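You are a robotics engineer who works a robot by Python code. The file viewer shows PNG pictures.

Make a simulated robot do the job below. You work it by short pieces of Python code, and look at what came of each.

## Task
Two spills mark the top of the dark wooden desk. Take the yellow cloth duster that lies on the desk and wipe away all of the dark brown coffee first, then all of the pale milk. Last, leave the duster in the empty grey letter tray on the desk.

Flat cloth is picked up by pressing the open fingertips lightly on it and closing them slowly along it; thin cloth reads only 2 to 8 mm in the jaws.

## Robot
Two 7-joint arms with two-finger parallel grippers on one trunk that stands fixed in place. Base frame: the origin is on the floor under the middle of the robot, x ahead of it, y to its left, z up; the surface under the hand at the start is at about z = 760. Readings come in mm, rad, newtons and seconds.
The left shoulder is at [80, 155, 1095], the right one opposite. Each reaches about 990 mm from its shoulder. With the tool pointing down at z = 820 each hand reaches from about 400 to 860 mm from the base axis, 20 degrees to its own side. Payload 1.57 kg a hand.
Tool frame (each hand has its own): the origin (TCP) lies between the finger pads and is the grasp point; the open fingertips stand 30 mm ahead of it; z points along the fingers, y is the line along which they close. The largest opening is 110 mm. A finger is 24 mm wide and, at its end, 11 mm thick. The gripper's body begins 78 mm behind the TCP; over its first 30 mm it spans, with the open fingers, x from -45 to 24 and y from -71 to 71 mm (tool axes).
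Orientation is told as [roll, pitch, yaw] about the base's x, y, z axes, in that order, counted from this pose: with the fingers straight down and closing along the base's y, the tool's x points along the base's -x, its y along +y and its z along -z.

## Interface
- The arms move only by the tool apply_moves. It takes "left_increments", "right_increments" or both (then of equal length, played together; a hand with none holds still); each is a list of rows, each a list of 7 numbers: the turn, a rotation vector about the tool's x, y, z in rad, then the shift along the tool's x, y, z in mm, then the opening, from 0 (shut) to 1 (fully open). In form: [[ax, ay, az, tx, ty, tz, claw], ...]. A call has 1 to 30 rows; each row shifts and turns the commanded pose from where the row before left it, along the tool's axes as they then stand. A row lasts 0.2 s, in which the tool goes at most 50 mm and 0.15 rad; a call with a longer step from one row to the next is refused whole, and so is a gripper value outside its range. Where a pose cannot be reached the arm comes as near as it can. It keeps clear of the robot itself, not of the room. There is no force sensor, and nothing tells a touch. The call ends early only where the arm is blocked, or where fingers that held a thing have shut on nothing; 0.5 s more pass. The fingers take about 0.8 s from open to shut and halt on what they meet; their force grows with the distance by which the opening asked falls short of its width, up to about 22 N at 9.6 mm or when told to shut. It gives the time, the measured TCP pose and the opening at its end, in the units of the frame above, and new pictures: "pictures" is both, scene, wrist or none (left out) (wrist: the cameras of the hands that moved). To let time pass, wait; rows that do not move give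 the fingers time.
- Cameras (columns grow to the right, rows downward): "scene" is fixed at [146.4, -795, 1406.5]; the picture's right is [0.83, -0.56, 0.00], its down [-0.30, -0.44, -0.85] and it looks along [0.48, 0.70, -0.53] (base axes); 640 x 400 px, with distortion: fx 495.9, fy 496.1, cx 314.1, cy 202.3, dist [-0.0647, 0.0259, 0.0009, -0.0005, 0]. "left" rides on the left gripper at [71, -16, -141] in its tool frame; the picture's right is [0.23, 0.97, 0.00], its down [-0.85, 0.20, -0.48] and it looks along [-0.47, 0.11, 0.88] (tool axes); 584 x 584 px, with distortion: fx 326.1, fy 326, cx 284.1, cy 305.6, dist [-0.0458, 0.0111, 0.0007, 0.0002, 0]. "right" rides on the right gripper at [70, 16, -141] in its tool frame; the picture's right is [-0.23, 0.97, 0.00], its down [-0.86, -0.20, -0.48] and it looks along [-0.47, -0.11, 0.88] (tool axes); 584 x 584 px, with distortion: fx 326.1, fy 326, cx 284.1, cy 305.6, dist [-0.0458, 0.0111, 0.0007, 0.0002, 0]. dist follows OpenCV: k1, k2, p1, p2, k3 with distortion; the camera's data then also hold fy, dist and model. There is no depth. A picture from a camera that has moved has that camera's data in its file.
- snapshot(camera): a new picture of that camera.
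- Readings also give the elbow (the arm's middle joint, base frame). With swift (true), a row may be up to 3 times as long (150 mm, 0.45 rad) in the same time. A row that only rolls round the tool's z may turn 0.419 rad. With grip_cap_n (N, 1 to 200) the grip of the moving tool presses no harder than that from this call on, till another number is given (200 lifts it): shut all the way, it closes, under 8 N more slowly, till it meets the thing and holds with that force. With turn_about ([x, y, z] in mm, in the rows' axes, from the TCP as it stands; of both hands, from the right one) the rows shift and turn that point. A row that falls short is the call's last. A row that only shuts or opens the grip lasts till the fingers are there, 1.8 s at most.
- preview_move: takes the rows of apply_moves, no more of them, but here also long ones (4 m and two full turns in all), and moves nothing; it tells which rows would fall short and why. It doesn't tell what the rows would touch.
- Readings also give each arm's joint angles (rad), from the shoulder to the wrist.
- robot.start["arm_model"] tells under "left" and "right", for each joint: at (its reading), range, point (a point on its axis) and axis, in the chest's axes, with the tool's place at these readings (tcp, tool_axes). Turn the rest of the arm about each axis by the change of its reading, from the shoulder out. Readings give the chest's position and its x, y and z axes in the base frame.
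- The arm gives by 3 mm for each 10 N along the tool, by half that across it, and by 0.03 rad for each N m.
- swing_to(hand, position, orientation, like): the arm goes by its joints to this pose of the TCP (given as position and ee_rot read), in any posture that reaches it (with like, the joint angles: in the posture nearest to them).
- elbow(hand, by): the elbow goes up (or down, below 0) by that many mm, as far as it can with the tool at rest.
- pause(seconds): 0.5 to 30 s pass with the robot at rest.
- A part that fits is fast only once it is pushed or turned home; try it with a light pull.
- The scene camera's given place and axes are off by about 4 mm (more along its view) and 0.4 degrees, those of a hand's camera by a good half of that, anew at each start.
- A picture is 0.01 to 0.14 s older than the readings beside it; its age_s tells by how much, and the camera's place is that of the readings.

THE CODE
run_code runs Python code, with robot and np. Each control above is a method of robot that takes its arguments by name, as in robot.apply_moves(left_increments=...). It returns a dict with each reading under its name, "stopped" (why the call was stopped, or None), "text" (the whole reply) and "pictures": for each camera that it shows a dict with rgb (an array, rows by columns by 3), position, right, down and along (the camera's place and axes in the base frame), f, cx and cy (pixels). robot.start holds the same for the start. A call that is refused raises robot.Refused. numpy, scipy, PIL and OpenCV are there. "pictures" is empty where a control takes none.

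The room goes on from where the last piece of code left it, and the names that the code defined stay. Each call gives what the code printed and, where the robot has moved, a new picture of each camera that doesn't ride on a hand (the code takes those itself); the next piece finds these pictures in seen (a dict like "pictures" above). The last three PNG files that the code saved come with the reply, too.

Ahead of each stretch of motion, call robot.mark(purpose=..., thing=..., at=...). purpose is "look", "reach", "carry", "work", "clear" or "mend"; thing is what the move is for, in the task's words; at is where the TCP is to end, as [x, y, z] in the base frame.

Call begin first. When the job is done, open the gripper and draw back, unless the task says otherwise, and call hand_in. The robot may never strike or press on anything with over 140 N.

Request:
begin()

```text
The code runs in /workdir/runs/start0.
clock: 0.0
left_position: [587.6, 306.6, 1064.8]
left_ee_rot: [0.0, 0.001, 0.0]
left_finger_gap: 109.8
left_joint angles: [0.218, 0.393, -0.012, 1.614, -0.169, 1.101, -0.155]
left_elbow: [261.3, 249.7, 1430.7]
right_position: [593.8, -229.6, 1035.2]
right_ee_rot: [0.001, -0.001, 0.001]
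right_finger_gap: 109.9
right_joint angles: [0.054, 0.415, -0.045, 1.703, -0.166, 1.011, -0.009]
right_elbow: [273.6, -221.9, 1431.3]
chest position: [84.1, 0.9, 1095.3]
chest axes: [[1.0, -0.0002, -0.0033], [0.0002, 1.0, -0.0002], [0.0033, 0.0002, 1.0]]
at 0 s; pictures: scene
```

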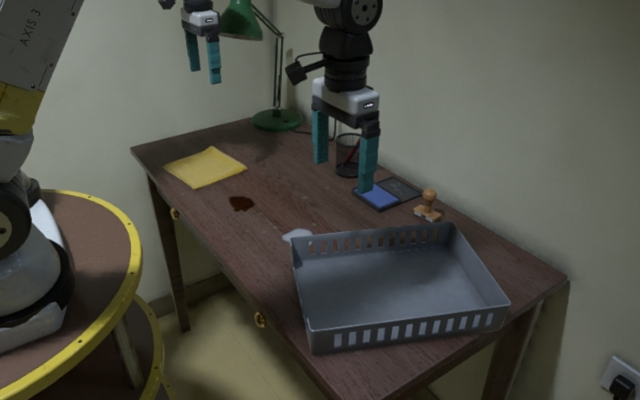

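```python
from PIL import Image
import cv2
print(robot.start.keys())
print(robot.start['text'] if 'text' in robot.start else '')
pics={}
for c in ['scene','left','right']:
    r=robot.snapshot(camera=c)
    p=r['pictures'][c]; pics[c]=p
    print(c,{k:v for k,v in p.items() if k!='rgb'})
    im=Image.fromarray(p['rgb']); im.resize((im.width*2,im.height*2),Image.LANCZOS).save(f'{c}0.png')
print(robot.start['arm_model'])
```

```text
dict_keys(['stopped', 'text', 'clock', 'left_position', 'left_ee_rot', 'left_finger_gap', 'left_joint angles', 'left_elbow', 'right_position', 'right_ee_rot', 'right_finger_gap', 'right_joint angles', 'right_elbow', 'chest position', 'chest axes', 'pictures', 'arm_model'])
clock: 0.0
left_position: [587.6, 306.6, 1064.8]
left_ee_rot: [0.0, 0.001, 0.0]
left_finger_gap: 109.8
left_joint angles: [0.218, 0.393, -0.012, 1.614, -0.169, 1.101, -0.155]
left_elbow: [261.3, 249.7, 1430.7]
right_position: [593.8, -229.6, 1035.2]
right_ee_rot: [0.001, -0.001, 0.001]
right_finger_gap: 109.9
right_joint angles: [0.054, 0.415, -0.045, 1.703, -0.166, 1.011, -0.009]
right_elbow: [273.6, -221.9, 1431.3]
chest position: [84.1, 0.9, 1095.3]
chest axes: [[1.0, -0.0002, -0.0033], [0.0002, 1.0, -0.0002], [0.0033, 0.0002, 1.0]]
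scene {'position': array([ 146.4, -795. , 1406.5]), 'right': array([ 0.826 , -0.5637,  0.    ]), 'down': array([-0.3005, -0.4403, -0.8461]), 'along': array([ 0.477 ,  0.6988, -0.5331]), 'f': 495.9, 'cx': 314.1, 'cy': 202.3, 'fy': 496.1, 'dist': array([-0.0647,  0.0259,  0.0009, -0.0005,  0.    ]), 'model': 'radial', 'age_s': 0.036}
left {'position': array([ 517.4,  289.7, 1205.4]), 'right': array([-2.266e-01,  9.740e-01,  4.000e-04]), 'down': array([0.856 , 0.1989, 0.4771]), 'along': array([ 0.4646,  0.1084, -0.8788]), 'f': 326.1, 'cx': 284.1, 'cy': 305.6, 'fy': 326.0, 'dist': array([-0.0458,  0.0111,  0.0007,  0.0002,  0.    ]), 'model': 'radial', 'age_s': 0.027}
right {'position': array([ 520.9, -214.2, 1176.4]), 'right': array([ 2.277e-01,  9.738e-01, -5.000e-04]), 'down': array([ 0.8557, -0.1999,  0.4773]), 'along': array([ 0.4646, -0.1091, -0.8788]), 'f': 326.1, 'cx': 284.1, 'cy': 305.6, 'fy': 326.0, 'dist': array([-0.0458,  0.0111,  0.0007,  0.0002,  0.    ]), 'model': 'radial', 'age_s': 0.017}
{'left': {'at': [0.21799, 0.39287, -0.01239, 1.61478, -0.16895, 1.10095, -0.15568], 'range': [[-2.25147, 2.25147], [-1.46608, 2.05949], [-2.56563, 2.56563], [0.03491, 2.56563], [-2.86234, 2.86234], [-2.00713, 2.00713], [-3.00197, 3.00197]], 'point': [[-3.2, 130.9, -147.7], [-3.6, 154.8, 0.4], [40.0, 181.7, 106.3], [176.5, 250.3, 337.7], [290.6, 274.7, 321.8], [499.5, 307.3, 215.9], [499.9, 307.4, 145.9]], 'axis': [[-0.0033, 0.1591, 0.9872], [-0.2158, 0.9639, -0.1561], [-0.3707, -0.2288, -0.9001], [-0.227, 0.9621, -0.151], [-0.8834, -0.1381, 0.4477], [-0.1548, 0.9879, -0.0008], [-0.0057, -0.0001, 1.0]], 'slides': [False, False, False, False, False, False, False], 'tcp': [500.9, 307.4, -27.1], 'tool_axes': [[-1.0, 0.0001, -0.0057], [0.0001, 1.0, 0.0001], [0.0057, 0.0001, -1.0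]]}, 'right': {'at': [0.05463, 0.41556, -0.0452, 1.70431, -0.16633, 1.0102, -0.00803], 'range': [[-2.25147, 2.25147], [-1.46608, 2.05949], [-2.56563, 2.56563], [0.03491, 2.56563], [-2.86234, 2.86234], [-2.00713, 2.00713], [-3.00197, 3.00197]], 'point': [[-3.2, -131.3, -147.7], [-3.6, -155.2, 0.4], [43.4, -174.9, 106.4], [188.4, -222.1, 337.9], [303.0, -229.4, 311.6], [504.0, -231.0, 187.1], [504.5, -231.0, 117.1]], 'axis': [[0.0033, 0.1595, -0.9872], [0.054, 0.9857, 0.1594], [0.4001, -0.1676, 0.901], [0.0953, 0.9854, 0.141], [0.8501, -0.0069, -0.5266], [0.0082, 1.0, 0.0002], [0.006, 0.0001, -1.0]], 'slides': [False, False, False, False, False, False, False], 'tcp': [505.5, -231.0, -55.9], 'tool_axes': [[-1.0, 0.0002, -0.006], [0.0002, 1.0, 0.0001], [0.006, 0.0001, -1.0]]}}
at 0 s; pictures: scene0.png, left0.png, right0.png
```

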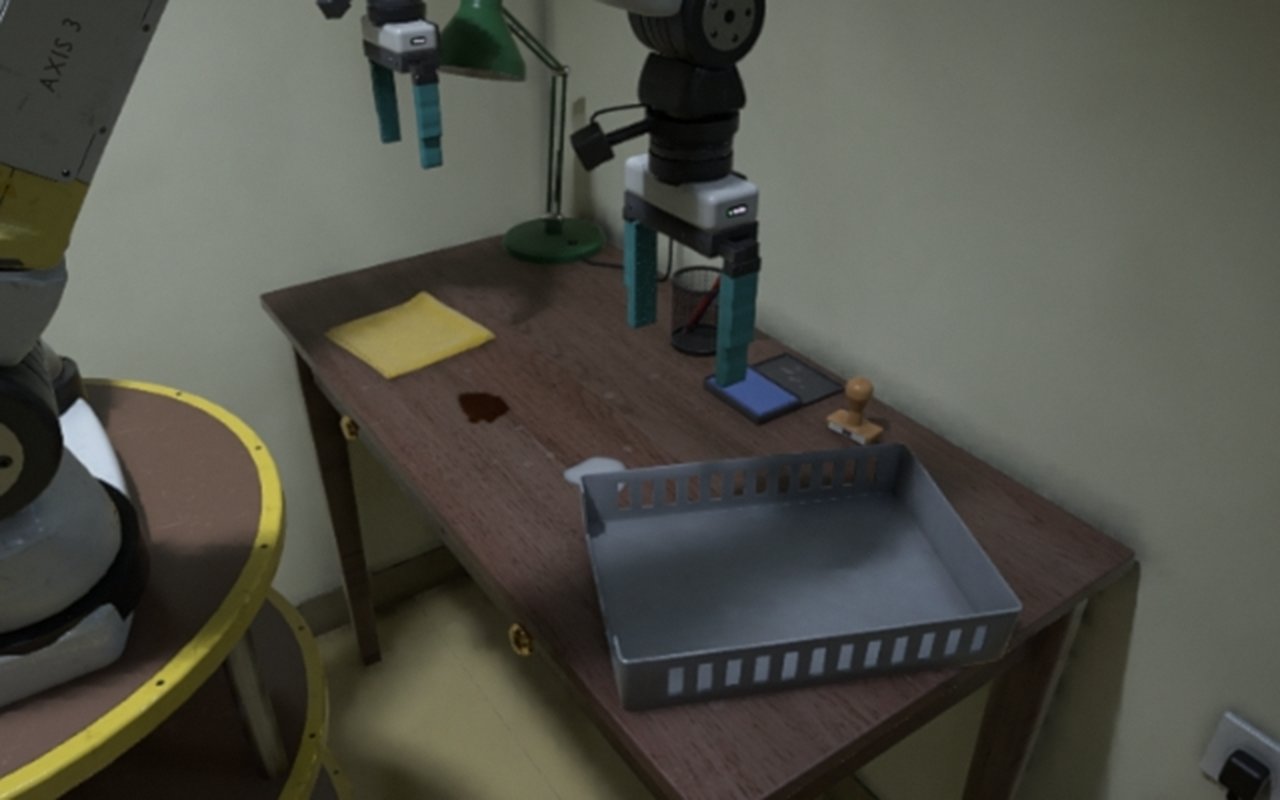

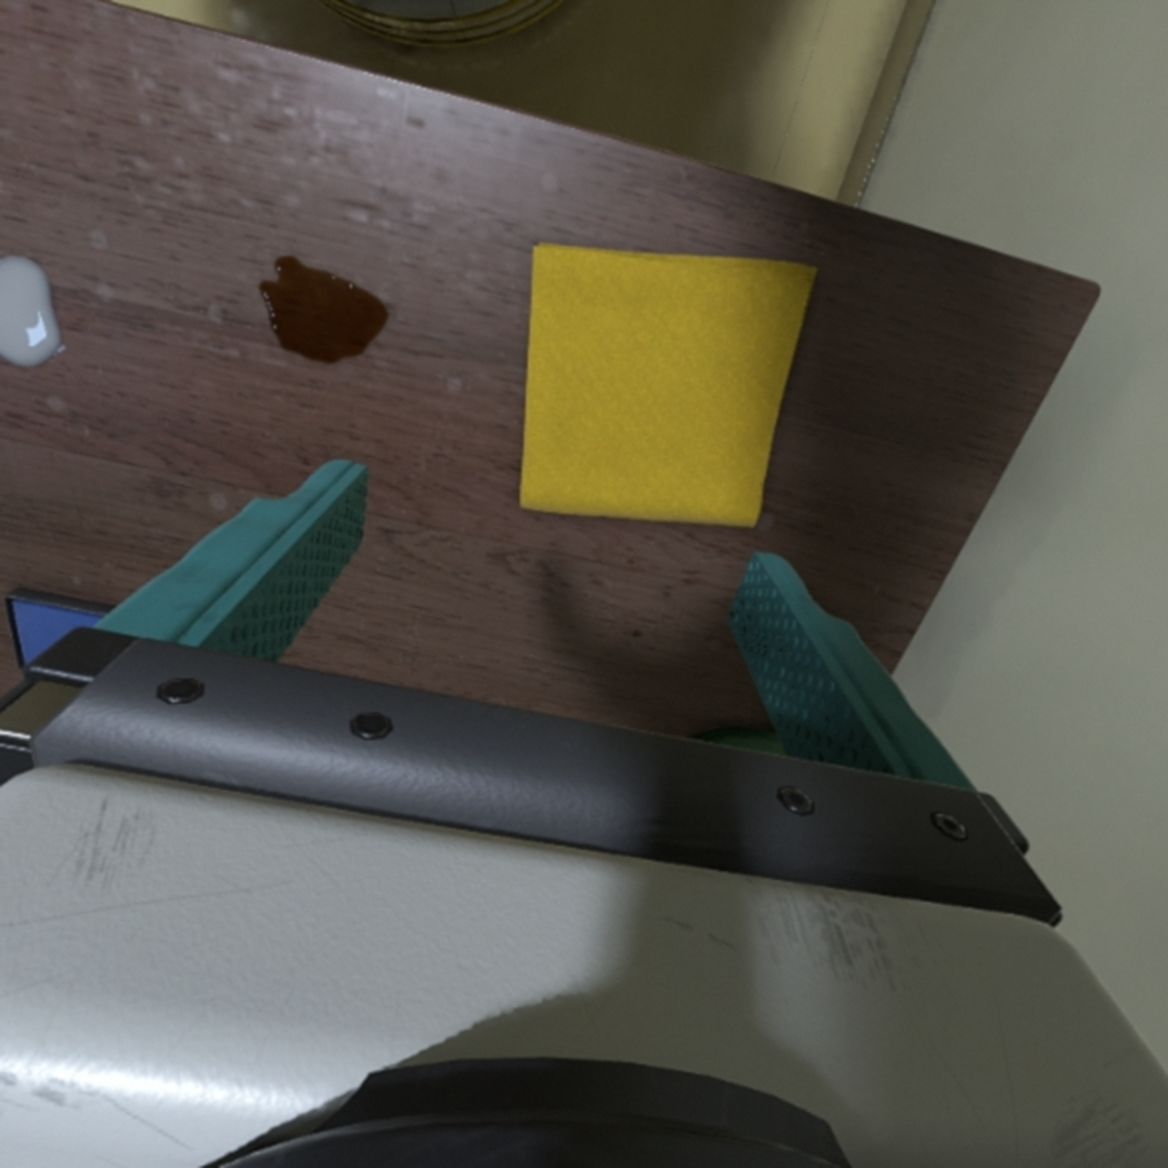

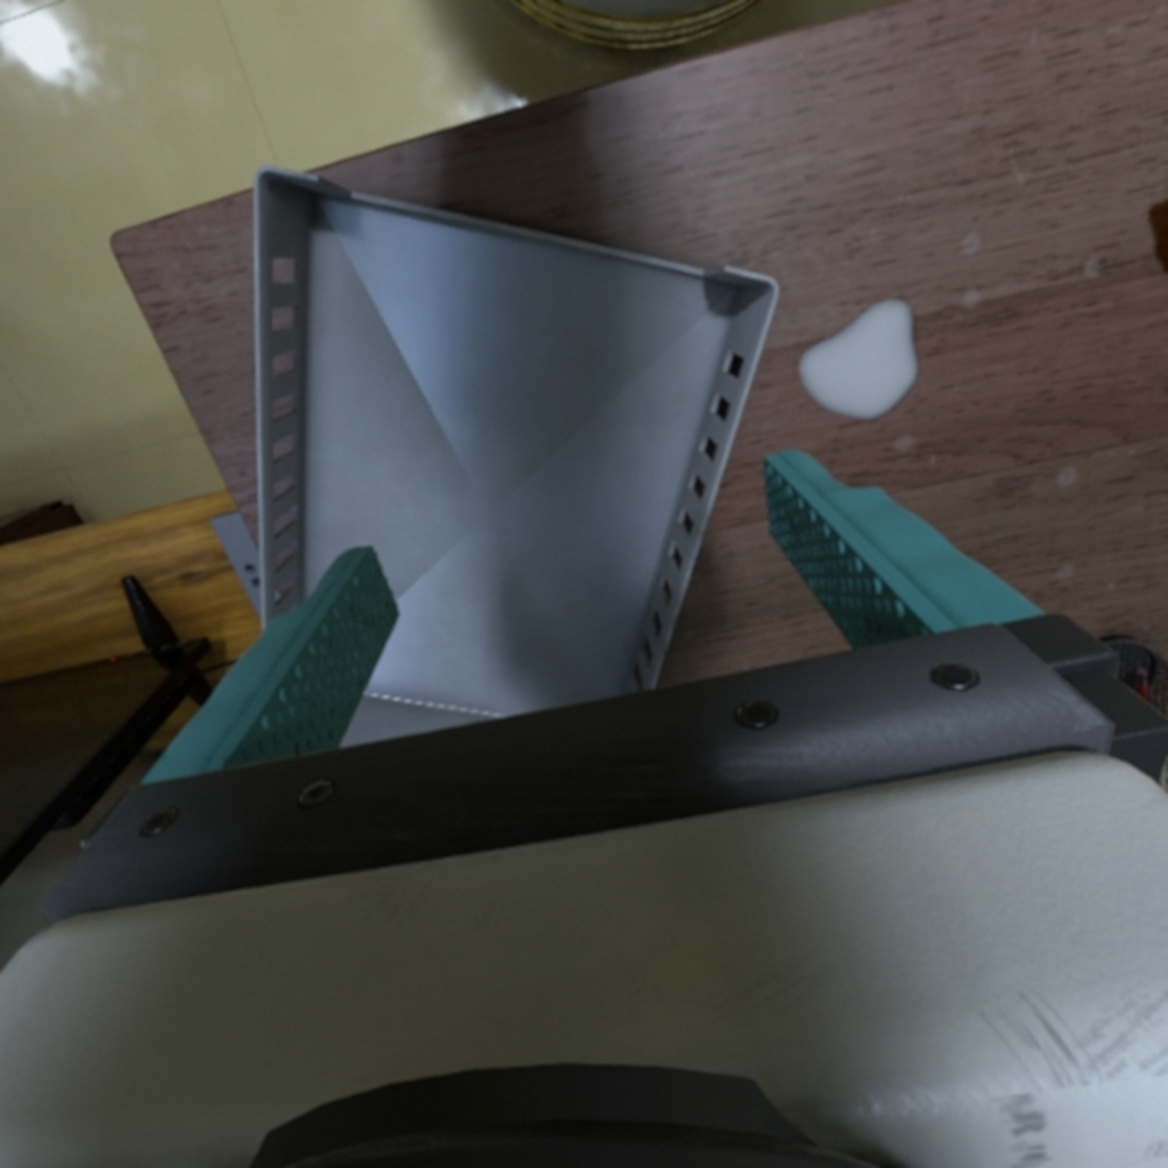

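```python
def K(p): return np.array([[p['f'],0,p['cx']],[0,p['fy'],p['cy']],[0,0,1.]])
def Rc(p): return np.array([p['right'],p['down'],p['along']])
def ray(p,u,v):
    n=cv2.undistortPoints(np.array([[[u,v]]],float),K(p),p['dist'])[0,0]
    d=Rc(p).T@np.array([n[0],n[1],1]); return d/np.linalg.norm(d)
def onz(p,u,v,z=760):
    d=ray(p,u,v); o=p['position']; return o+d*(z-o[2])/d[2]
def proj(p,P):
    P=np.asarray(P,float).reshape(-1,3)
    c=(P-p['position'])@Rc(p).T
    x=c[:,0]/c[:,2]; y=c[:,1]/c[:,2]; k1,k2,p1,p2,k3=p['dist']; r2=x*x+y*y
    s=1+k1*r2+k2*r2*r2
    xd=x*s+2*p1*x*y+p2*(r2+2*x*x); yd=y*s+p1*(r2+2*y*y)+2*p2*x*y
    uv=np.stack([p['f']*xd+p['cx'],p['fy']*yd+p['cy']],1)
    uv[c[:,2]<=0]=-1e4
    return uv
def tri(obs):
    A=np.zeros((3,3));b=np.zeros(3)
    for p,u,v in obs:
        d=ray(p,u,v);M=np.eye(3)-np.outer(d,d);A+=M;b+=M@p['position']
    X=np.linalg.solve(A,b)
    return X,[np.round(proj(p,X)[0]-[u,v],1) for p,u,v in obs]
def h(u,v): return ((u+.5)/2-.5,(v+.5)/2-.5)
S,L,R=pics['scene'],pics['left'],pics['right']
for nm,a,b in [('c1',(389,378),(535,245)),('c2',(326,334),(817,267)),('c3',(424,292),(755,526)),('c4',(495,337),(521,506)),('desk',(261,295),(1102,288)),('coffee',(484,407),(322,312))]:
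    print(nm,tri([(S,*h(*a)),(L,*h(*b))]),onz(S,*h(*a)).round(),onz(L,*h(*b)).round())
for nm,a,b in [('t1',(582,477),(777,281)),('t2',(623,662),(258,168))]:
    print(nm,tri([(S,*h(*a)),(R,*h(*b))]))
def top(p,z=760,x0=330,x1=1000,y0=-550,y1=600,s=1.0,grid=True):
    xs=np.arange(x1,x0,-1/s); ys=np.arange(y1,y0,-1/s)
    X,Y=np.meshgrid(xs,ys,indexing='ij')
    uv=proj(p,np.stack([X.ravel(),Y.ravel(),np.full(X.size,z)],1)).astype(np.float32)
    im=cv2.remap(p['rgb'],uv[:,0].reshape(X.shape),uv[:,1].reshape(X.shape),cv2.INTER_CUBIC)
    if grid:
        for x in range(int(np.ceil(x0/50))*50,x1,50):
            for y in range(int(np.ceil(y0/50))*50,y1,50):
                cv2.circle(im,(int((y1-y)*s),int((x1-x)*s)),1,(0,255,255),-1)
            cv2.putText(im,str(x),(2,int((x1-x)*s)),0,.4,(255,255,255))
        for y in range(int(np.ceil(y0/50))*50,y1,50):
            cv2.putText(im,str(y),(int((y1-y)*s)-10,12),0,.4,(255,255,255))
    return im
for c in pics: Image.fromarray(top(pics[c],s=1.2)).save(f'top_{c}.png')
```

```text
c1 (array([508.69638282, 269.50557325, 765.38293363]), [array([ 1.7, -0.2]), array([ 1.8, -3.4])]) [508. 280. 760.] [513. 268. 760.]
c2 (array([482.70992879, 438.47787825, 761.55358115]), [array([0.7, 0. ]), array([ 1. , -1.3])]) [482. 443. 760.] [484. 438. 760.]
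c3 (array([642.93817857, 455.31824951, 776.75732089]), [array([ 1.7, -0.5]), array([ 1.9, -3. ])]) [651. 488. 760.] [653. 461. 760.]
c4 (array([671.42140028, 292.67586525, 765.52858204]), [array([ 1.1, -0.5]), array([ 1. , -2.1])]) [672. 301. 760.] [677. 292. 760.]
desk (array([447.52327523, 623.25010842, 756.73183781]), [array([1.1, 0.3]), array([ 2.6, -1.9])]) [444. 620. 760.] [451. 619. 760.]
coffee (array([576.9394318 , 145.71232833, 761.91542947]), [array([ 0.6, -0.2]), array([ 0.5, -1.1])]) [577. 148. 760.] [579. 145. 760.]
t1 (array([ 551.7176997 , -118.36901626,  826.92659177]), [array([-0.4, -0. ]), array([-0.4,  0.8])])
t2 (array([ 449.73686963, -342.81450084,  827.08856421]), [array([0., 0.]), array([ 0., -0.])])
at 0 s; pictures: top_scene.png, top_left.png, top_right.png
```

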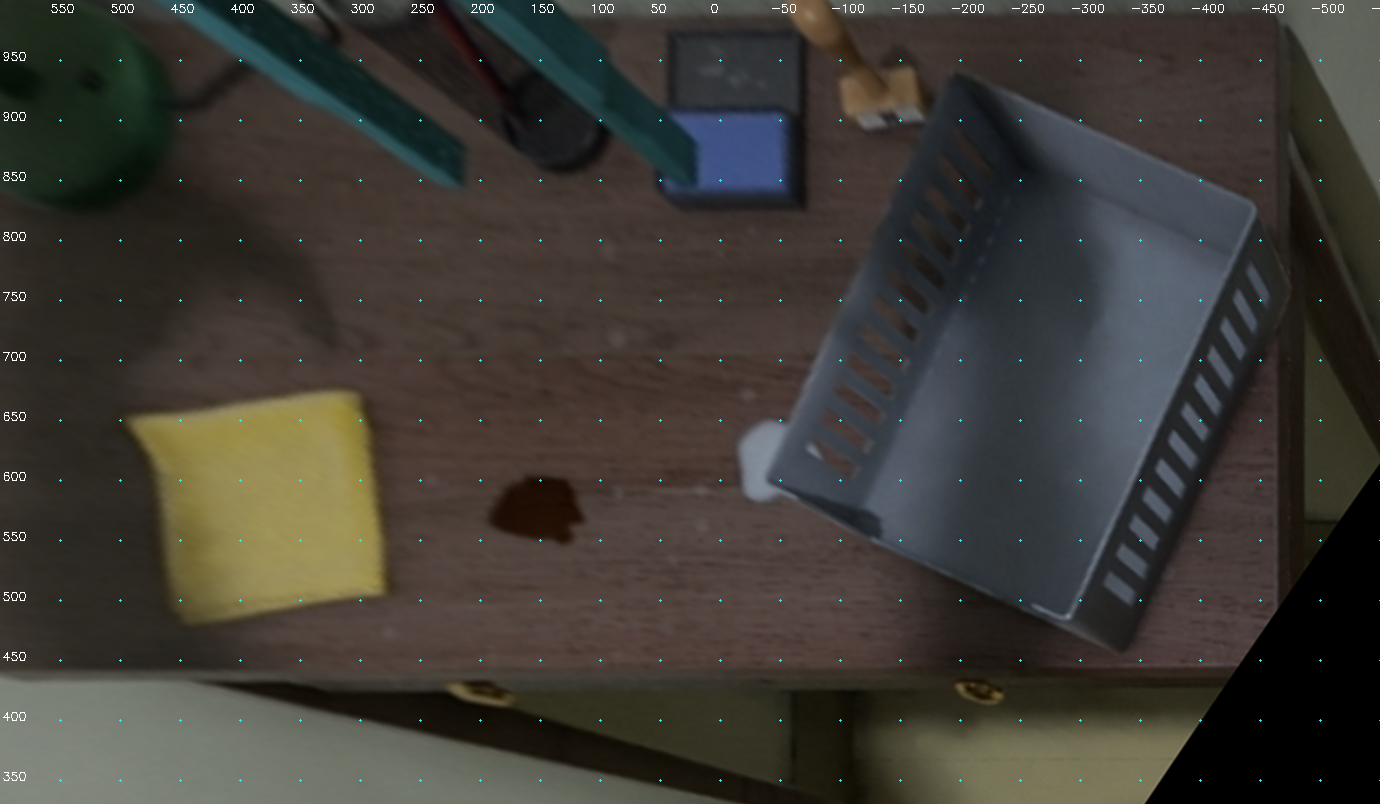

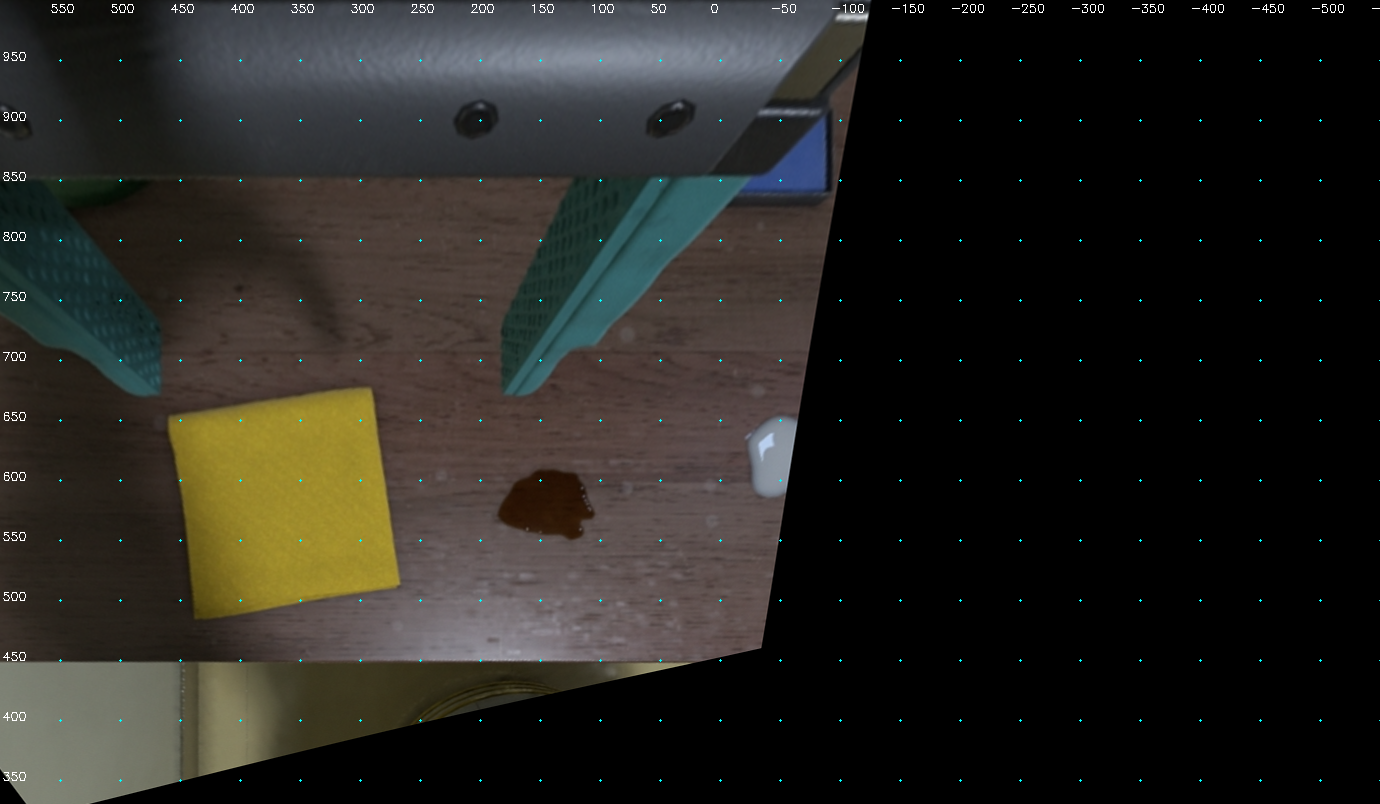

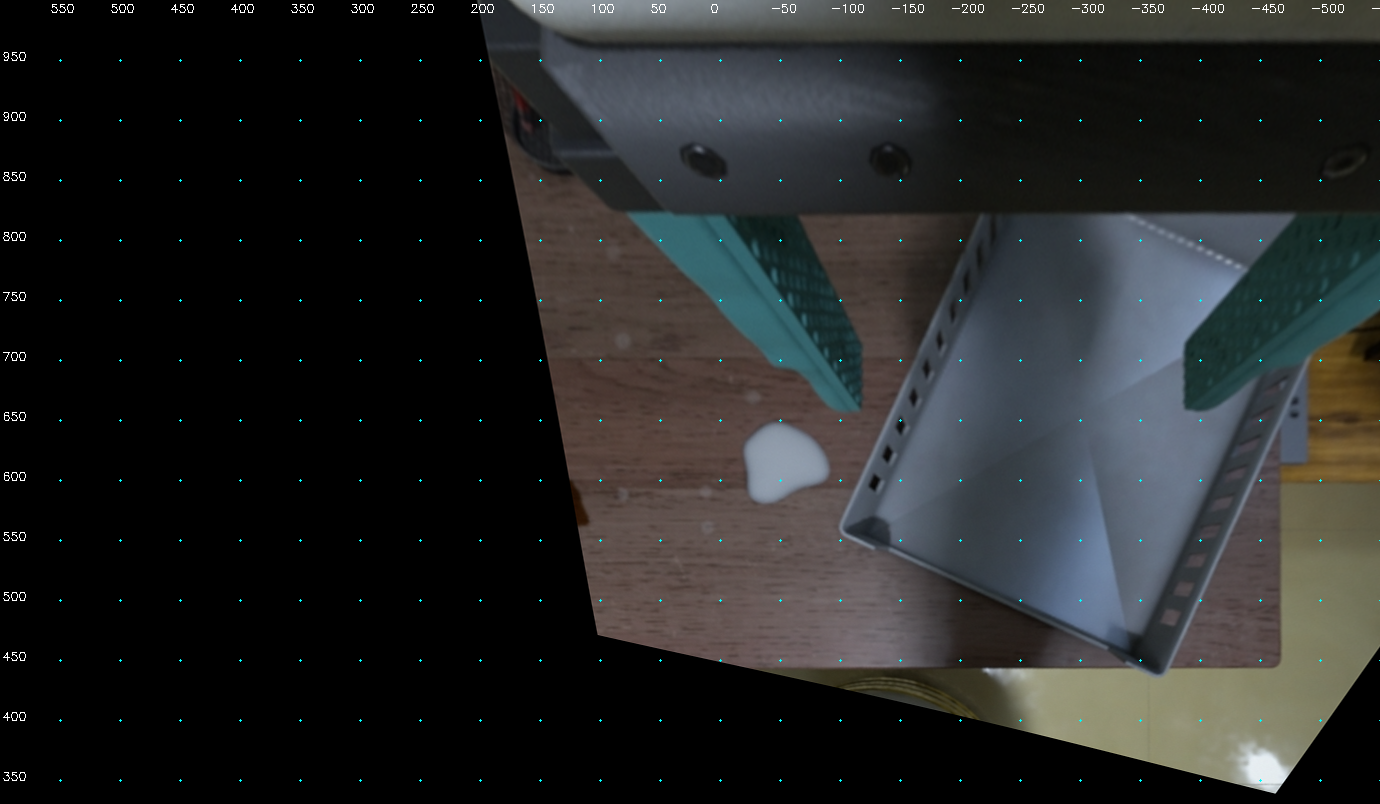

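```python
from scipy.spatial.transform import Rotation as Ro
R0=np.diag([-1.,1,-1])
def Rof(rpy): return Ro.from_euler('xyz',rpy).as_matrix()@R0
cmd={hd:dict(p=np.array(robot.start[hd+'_position'],float),R=Rof(robot.start[hd+'_ee_rot']),g=1.0) for hd in ['left','right']}
def rows_for(hd,poses):
    p,Rm=cmd[hd]['p'].copy(),cmd[hd]['R'].copy(); rows=[]
    for q,Q,g in poses:
        rows.append([*Ro.from_matrix(Rm.T@Q).as_rotvec(),*(Rm.T@(np.array(q)-p)),float(np.clip(g,0,1))]); p,Rm=np.array(q,float),Q
    return [[float(v) for v in r] for r in rows]
def line(hd,q,rpy=None,g=None,n=8,ease=True,frm=None):
    p,Rm,g0=frm if frm else (cmd[hd]['p'],cmd[hd]['R'],cmd[hd]['g'])
    Q=Rm if rpy is None else Rof(rpy); g=g0 if g is None else g
    rv=Ro.from_matrix(Rm.T@Q).as_rotvec(); out=[]
    for i in range(1,n+1):
        t=i/n; s=(1-np.cos(np.pi*t))/2 if ease else t
        out.append((p+(np.array(q,float)-p)*s,Rm@Ro.from_rotvec(rv*s).as_matrix(),g0+(g-g0)*s))
    return out
def go(left=None,right=None,pictures='both',**kw):
    a={}
    if left: a['left_increments']=rows_for('left',left)
    if right: a['right_increments']=rows_for('right',right)
    if pictures: a['pictures']=pictures
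    r=robot.apply_moves(**a,**kw)
    for hd,ps in (('left',left),('right',right)):
        if ps:
            cmd[hd]=dict(p=np.array(ps[-1][0],float),R=ps[-1][1],g=ps[-1][2])
            print(hd,'cmd',cmd[hd]['p'].round(1),'meas',r[hd+'_position'],r[hd+'_ee_rot'],'gap',r[hd+'_finger_gap'],'stopped',r['stopped'],'t',r['clock'])
    return r
def save(p,name,k=2):
    im=Image.fromarray(p['rgb']); im.resize((int(im.width*k),int(im.height*k)),Image.LANCZOS).save(name)
# check reach of whole plan
yaw=np.radians(8)
plan=[((581,365,790),Rof([0,0,yaw]),.6),((578,145,790),Rof([0,0,yaw]),0),((613,-90,790),Rof([0,0,-.4]),0),((613,-60,960),Rof([0,0,-.4]),0),((645,-295,960),Rof([0,0,-.4]),0),((645,-295,820),Rof([0,0,-.4]),0)]
print(robot.preview_move(left_increments=rows_for('left',plan))['text'])
robot.mark(purpose='reach',thing='yellow cloth duster',at=[581,365,791])
r=go(left=line('left',(581,365,815),[0,0,yaw],g=0.62,n=9))
L1=r['pictures']['left']; save(L1,'l.png')
Image.fromarray(top(L1,x0=450,x1=720,y0=220,y1=520,s=3)).save('tl.png')
```

```text
left hand would fall short: row 5, 6 (row 5: the arm would meet the other arm; short by 164.0 mm and 0.0 rad; no clear posture reaches the last pose from here; it does with the tool turned by [0.192, -0.489, 0.0] rad about the base axes)
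left cmd [581. 365. 815.] meas [579.1, 365.3, 815.2] [-0.003, -0.001, 0.138] gap 69.7 stopped None t 2.8
at 3 s; pictures: scene, l.png, tl.png
```

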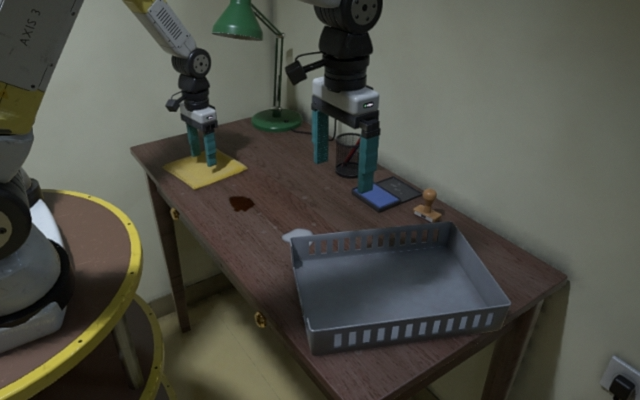

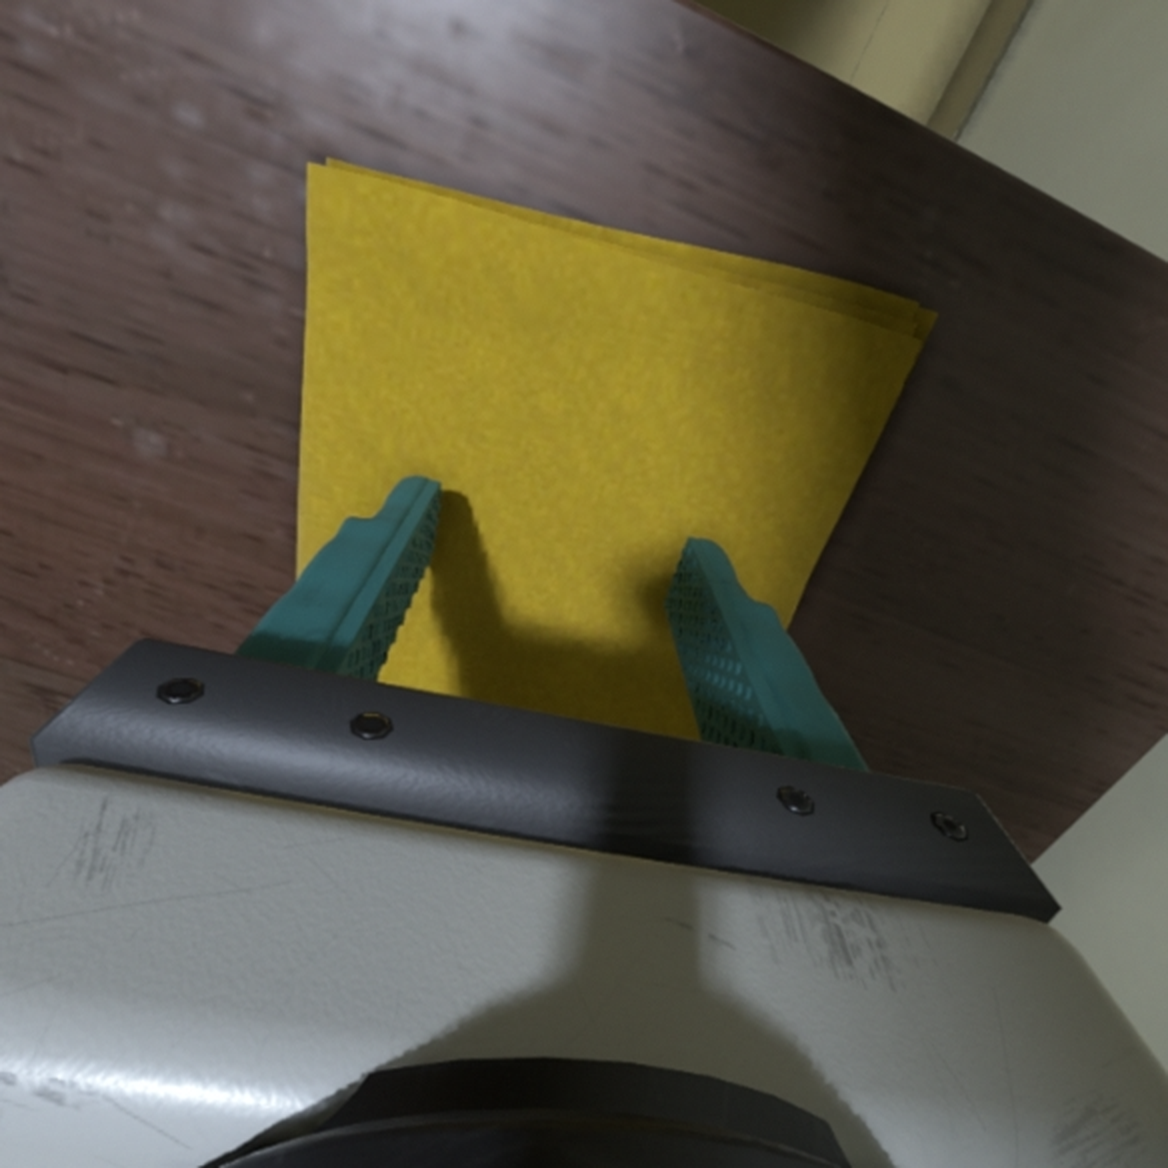

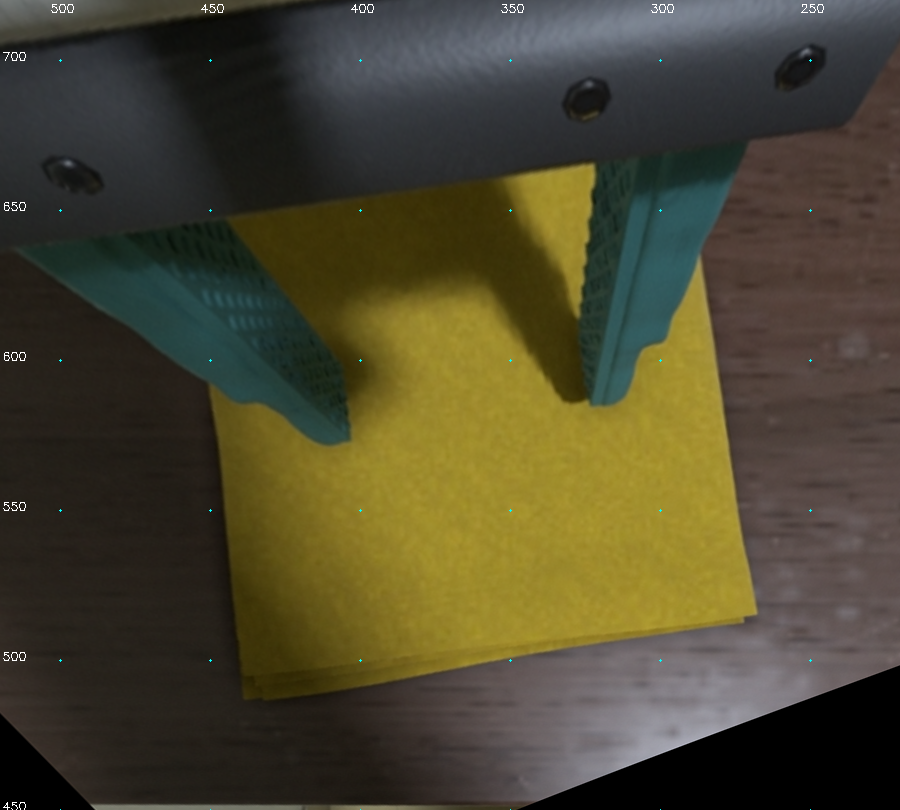

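```python
def avg(c,n=6):
    ps=[robot.snapshot(camera=c)['pictures'][c] for _ in range(n)]
    p=dict(ps[0]); p['rgb']=np.mean([q['rgb'].astype(float) for q in ps],0).round().astype(np.uint8); return p
def crop(p,box,k,name,gain=1.0):
    im=Image.fromarray(np.clip(p['rgb']*gain,0,255).astype(np.uint8)).crop(box); im.resize((im.width*k,im.height*k),Image.BICUBIC).save(name)
S1=avg('scene'); L1=avg('left')
crop(S1,(150,125,270,200),10,'a.png',1.3)
crop(L1,(140,60,490,200),4,'b.png',1.4)
crop(L,(245,110,425,275),6,'c.png',1.3)
print(tri([(L,*h(535,245)),(L1,*h(307,163))]))
print(tri([(L,*h(817,267)),(L1,*h(937,314))]))
def sweep(pa,pb,box,zs,s=2,sig=6):
    out=[]
    for z in zs:
        ims=[]
        for p in (pa,pb):
            a=top(p,z,*box,s=s,grid=False).astype(np.float32).mean(2)
            a=cv2.GaussianBlur(a,(0,0),1.5)-cv2.GaussianBlur(a,(0,0),sig); ims.append(a)
        m=cv2.matchTemplate(ims[0],ims[1][12:-12,12:-12],cv2.TM_CCOEFF_NORMED)
        _,v,_,loc=cv2.minMaxLoc(m); out.append((z,round(float(m[12,12]),2),round(v,2),((loc[0]-12)/s,(loc[1]-12)/s)))
    return out
for o in sweep(L,L1,(490,660,200,260),range(752,770,2)): print(o)
print()
for o in sweep(L,L1,(520,580,320,400),range(756,786,2),sig=4): print(o)
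```

```text
(array([514.15756502, 268.0868841 , 761.20951266]), [array([-0.2,  1.4]), array([ 0.4, -3.3])])
(array([485.42689607, 439.7840932 , 757.0460484 ]), [array([-0.1,  1.4]), array([ 0.8, -2.9])])
(752, 0.03, 0.65, (-0.5, 2.5))
(754, 0.09, 0.65, (0.5, 2.5))
(756, 0.14, 0.65, (1.0, 2.0))
(758, 0.18, 0.62, (2.0, 1.5))
(760, 0.2, 0.57, (3.0, 1.5))
(762, 0.2, 0.51, (3.5, 1.0))
(764, 0.17, 0.44, (4.5, 0.5))
(766, 0.13, 0.38, (5.5, 0.5))
(768, 0.09, 0.32, (6.0, 0.0))

(756, -0.06, 0.9, (1.0, 2.5))
(758, -0.03, 0.89, (1.0, 2.5))
(760, 0.02, 0.9, (1.5, 2.0))
(762, 0.07, 0.89, (1.5, 2.0))
(764, 0.13, 0.89, (1.5, 1.5))
(766, 0.18, 0.85, (1.5, 1.5))
(768, 0.21, 0.82, (1.5, 1.0))
(770, 0.23, 0.75, (1.5, 1.0))
(772, 0.24, 0.72, (2.0, 0.5))
(774, 0.23, 0.66, (2.0, 0.0))
(776, 0.2, 0.61, (2.0, 0.0))
(778, 0.17, 0.54, (2.0, -0.5))
(780, 0.12, 0.48, (2.0, -0.5))
(782, 0.08, 0.41, (2.0, -1.0))
(784, 0.03, 0.34, (2.5, -1.0))
at 3 s; pictures: a.png, b.png, c.png
```

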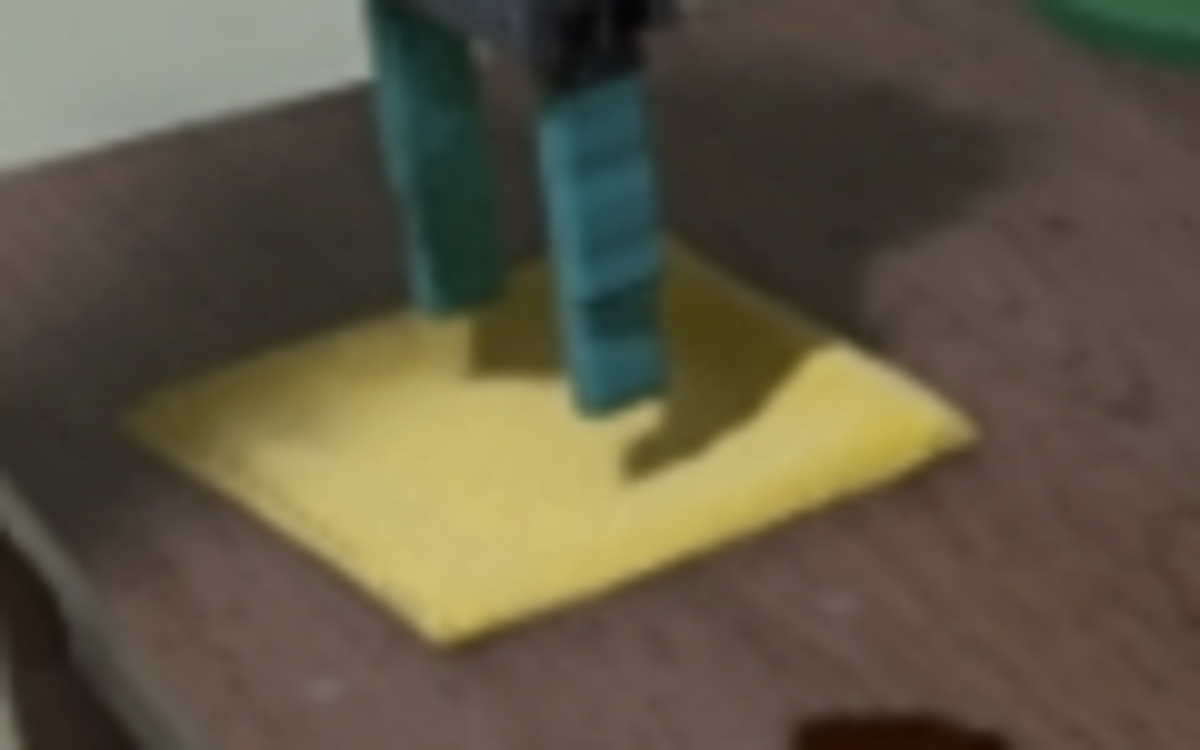

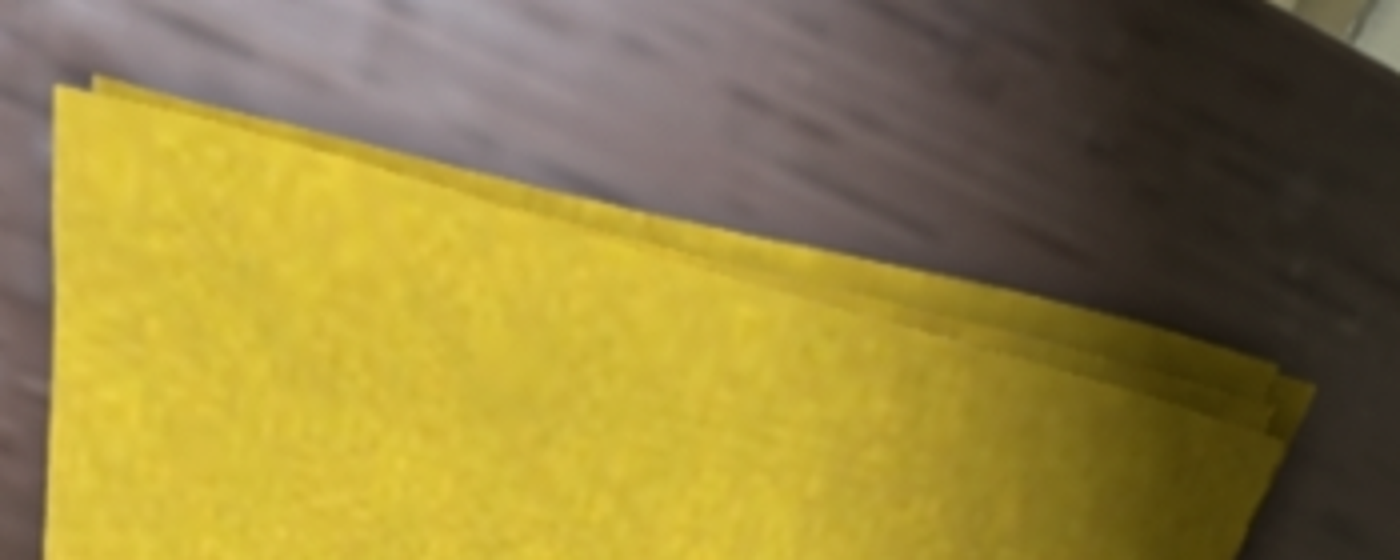

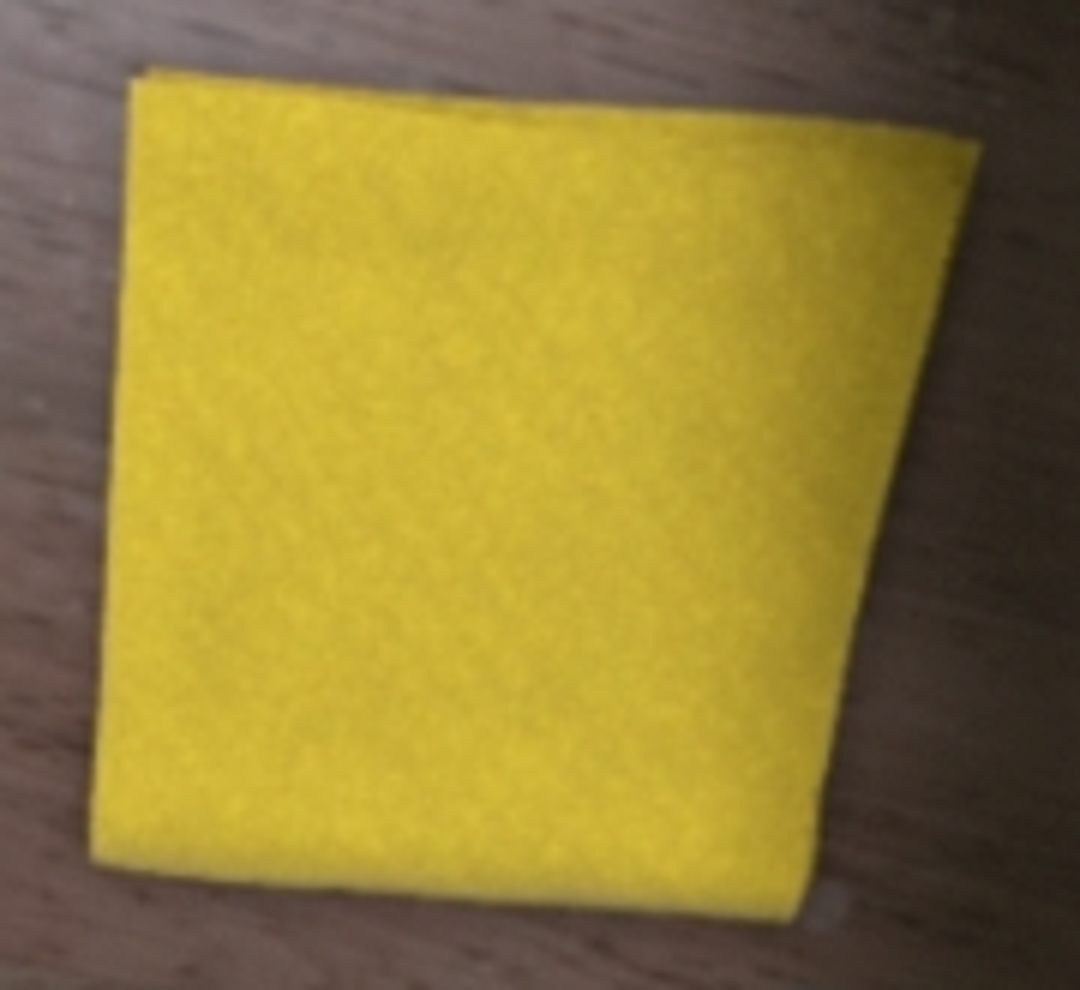

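```python
robot.mark(purpose='reach',thing='yellow cloth duster',at=[583,363,791])
r=go(left=line('left',(584,363,791),n=5))
print(r['text'])
save(r['pictures']['left'],'l.png',1.5)
crop(avg('scene'),(150,125,270,200),8,'a.png',1.3)
```

```text
left cmd [584. 363. 791.] meas [585.6, 363.5, 793.6] [0.0, 0.002, 0.143] gap 68.1 stopped None t 5.2
clock: 5.2
left_position: [585.6, 363.5, 793.6]
left_ee_rot: [0.0, 0.002, 0.143]
left_finger_gap: 68.1
left_joint angles: [0.346, 0.824, -0.084, 1.703, -0.161, 0.559, -0.126]
left_elbow: [373.4, 299.7, 1315.0]
right_position: [593.5, -229.8, 1035.6]
right_ee_rot: [0.001, 0.001, 0.001]
right_finger_gap: 109.9
right_joint angles: [0.054, 0.415, -0.045, 1.703, -0.166, 1.012, -0.009]
right_elbow: [273.6, -221.9, 1431.3]
left joints allow a turn about the tool's z of: [3.491, -4.014]
chest position: [84.0, 0.9, 1095.3]
chest axes: [[1.0, 0.0, -0.0032], [0.0, 1.0, -0.0002], [0.0032, 0.0002, 1.0]]
at 5 s; pictures: scene, l.png, a.png
```

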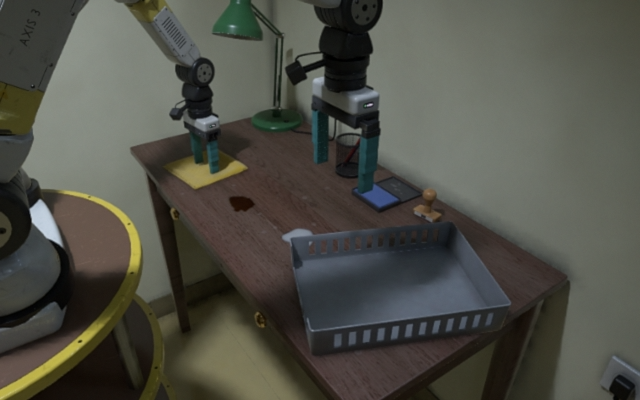

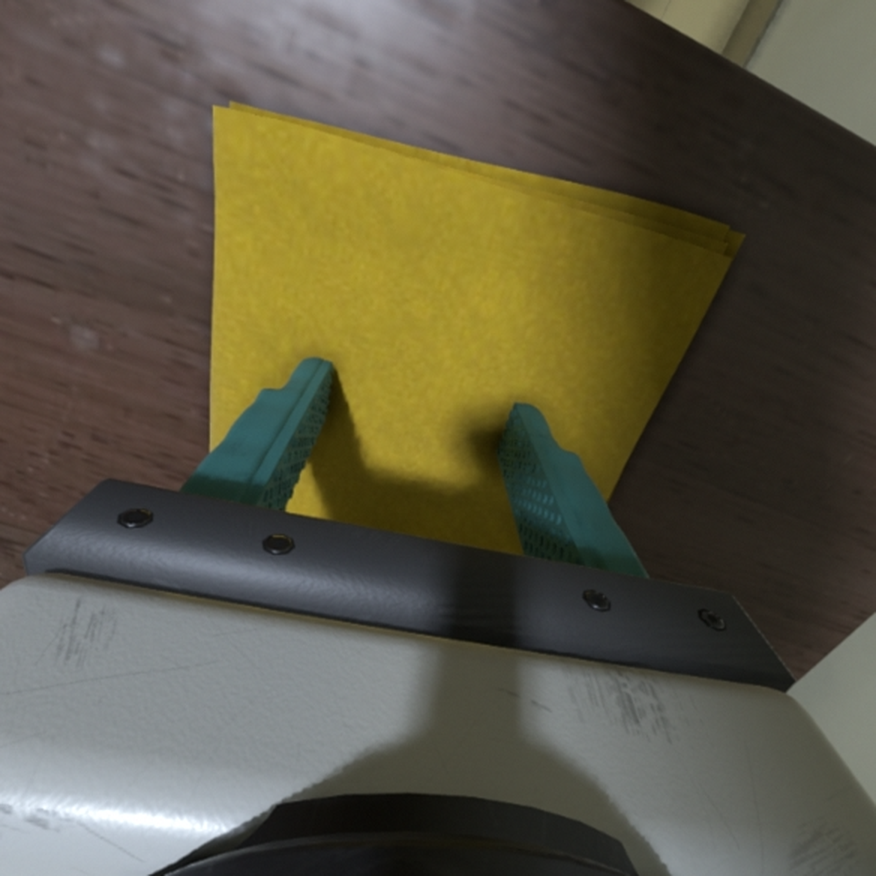

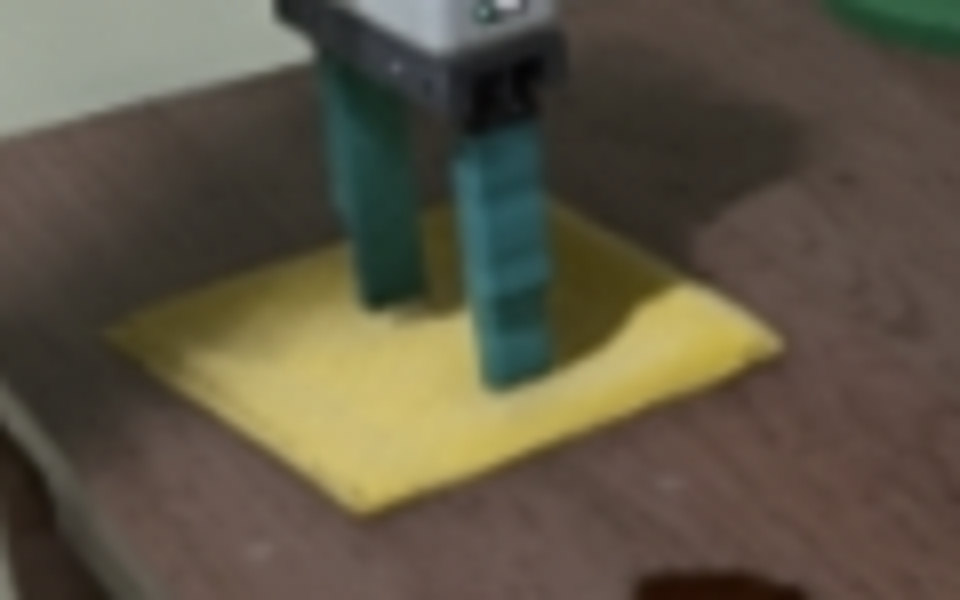

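```python
robot.mark(purpose='reach',thing='yellow cloth duster',at=[584,363,790.5])
r=go(left=line('left',(584,363,790.5),g=0.0,n=12,ease=False))
save(r['pictures']['left'],'l.png',1.5)
crop(avg('scene'),(150,125,270,200),8,'a.png',1.3)
```

```text
left cmd [584.  363.  790.5] meas [585.5, 365.0, 794.0] [0.001, -0.007, 0.146] gap 7.4 stopped None t 10.4
at 10 s; pictures: scene, l.png, a.png
```

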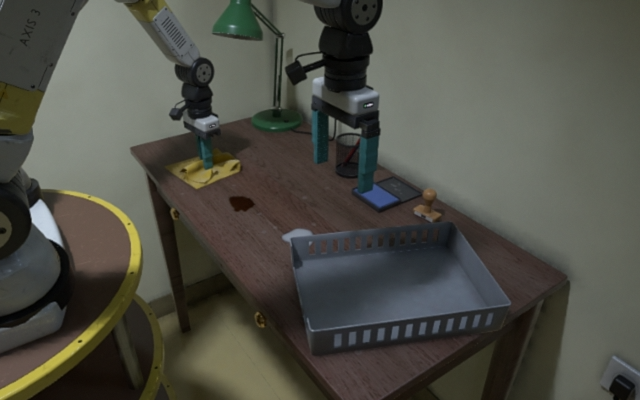

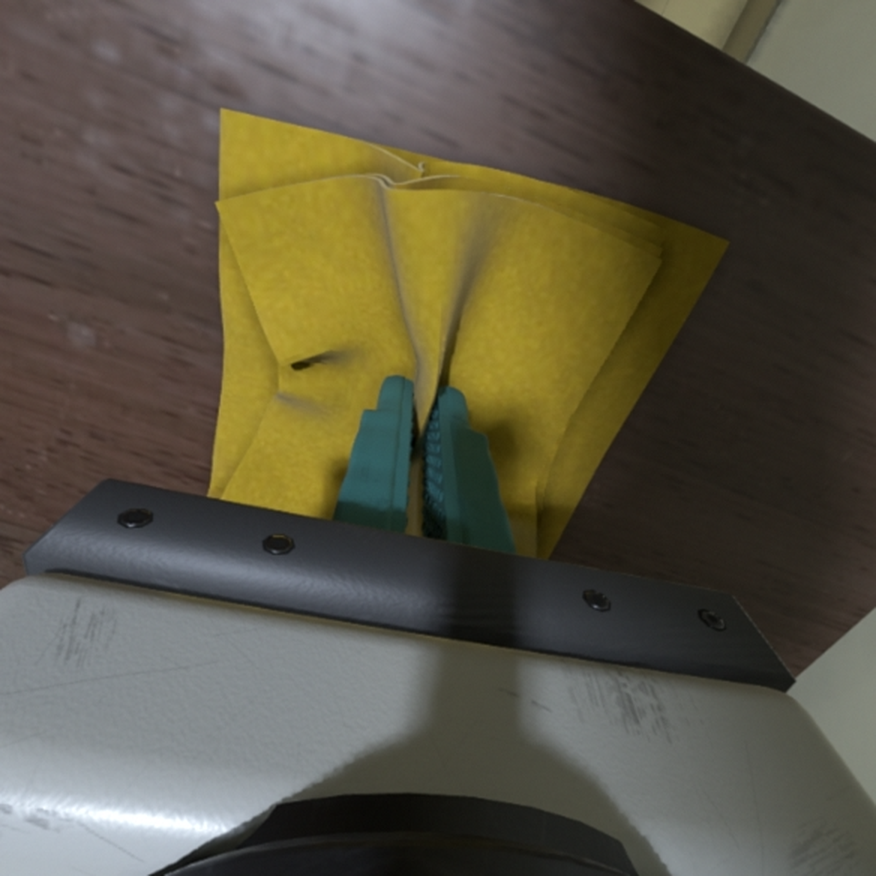

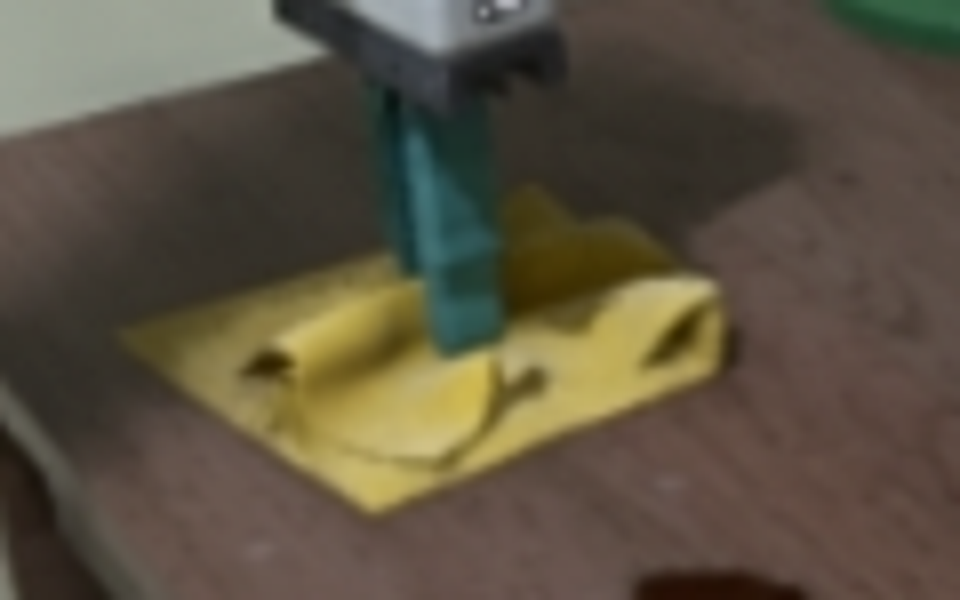

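```python
from scipy.interpolate import CubicSpline, PchipInterpolator
def path(hd,pts,n,rpy=None,g=None,ease=True):
    P=np.array([cmd[hd]['p']]+[np.array(q,float) for q in pts])
    d=np.r_[0,np.cumsum(np.linalg.norm(np.diff(P,axis=0),axis=1))]
    f=PchipInterpolator(d,P)
    base=line(hd,P[-1],rpy,g,n,ease); out=[]
    for i,b in enumerate(base):
        t=(i+1)/n; s=(1-np.cos(np.pi*t))/2 if ease else t
        out.append((f(s*d[-1]),b[1],b[2]))
    return out
robot.mark(purpose='carry',thing='yellow cloth duster to the coffee',at=[562,205,793])
r=go(left=path('left',[(582,350,799),(566,235,799),(562,205,793)],n=9))
save(r['pictures']['left'],'l.png',1.5)
crop(avg('scene'),(160,130,340,260),6,'a.png',1.3)
```

```text
left cmd [562. 205. 793.] meas [561.8, 204.9, 793.5] [0.001, -0.002, 0.143] gap 7.5 stopped None t 12.7
at 13 s; pictures: scene, l.png, a.png
```

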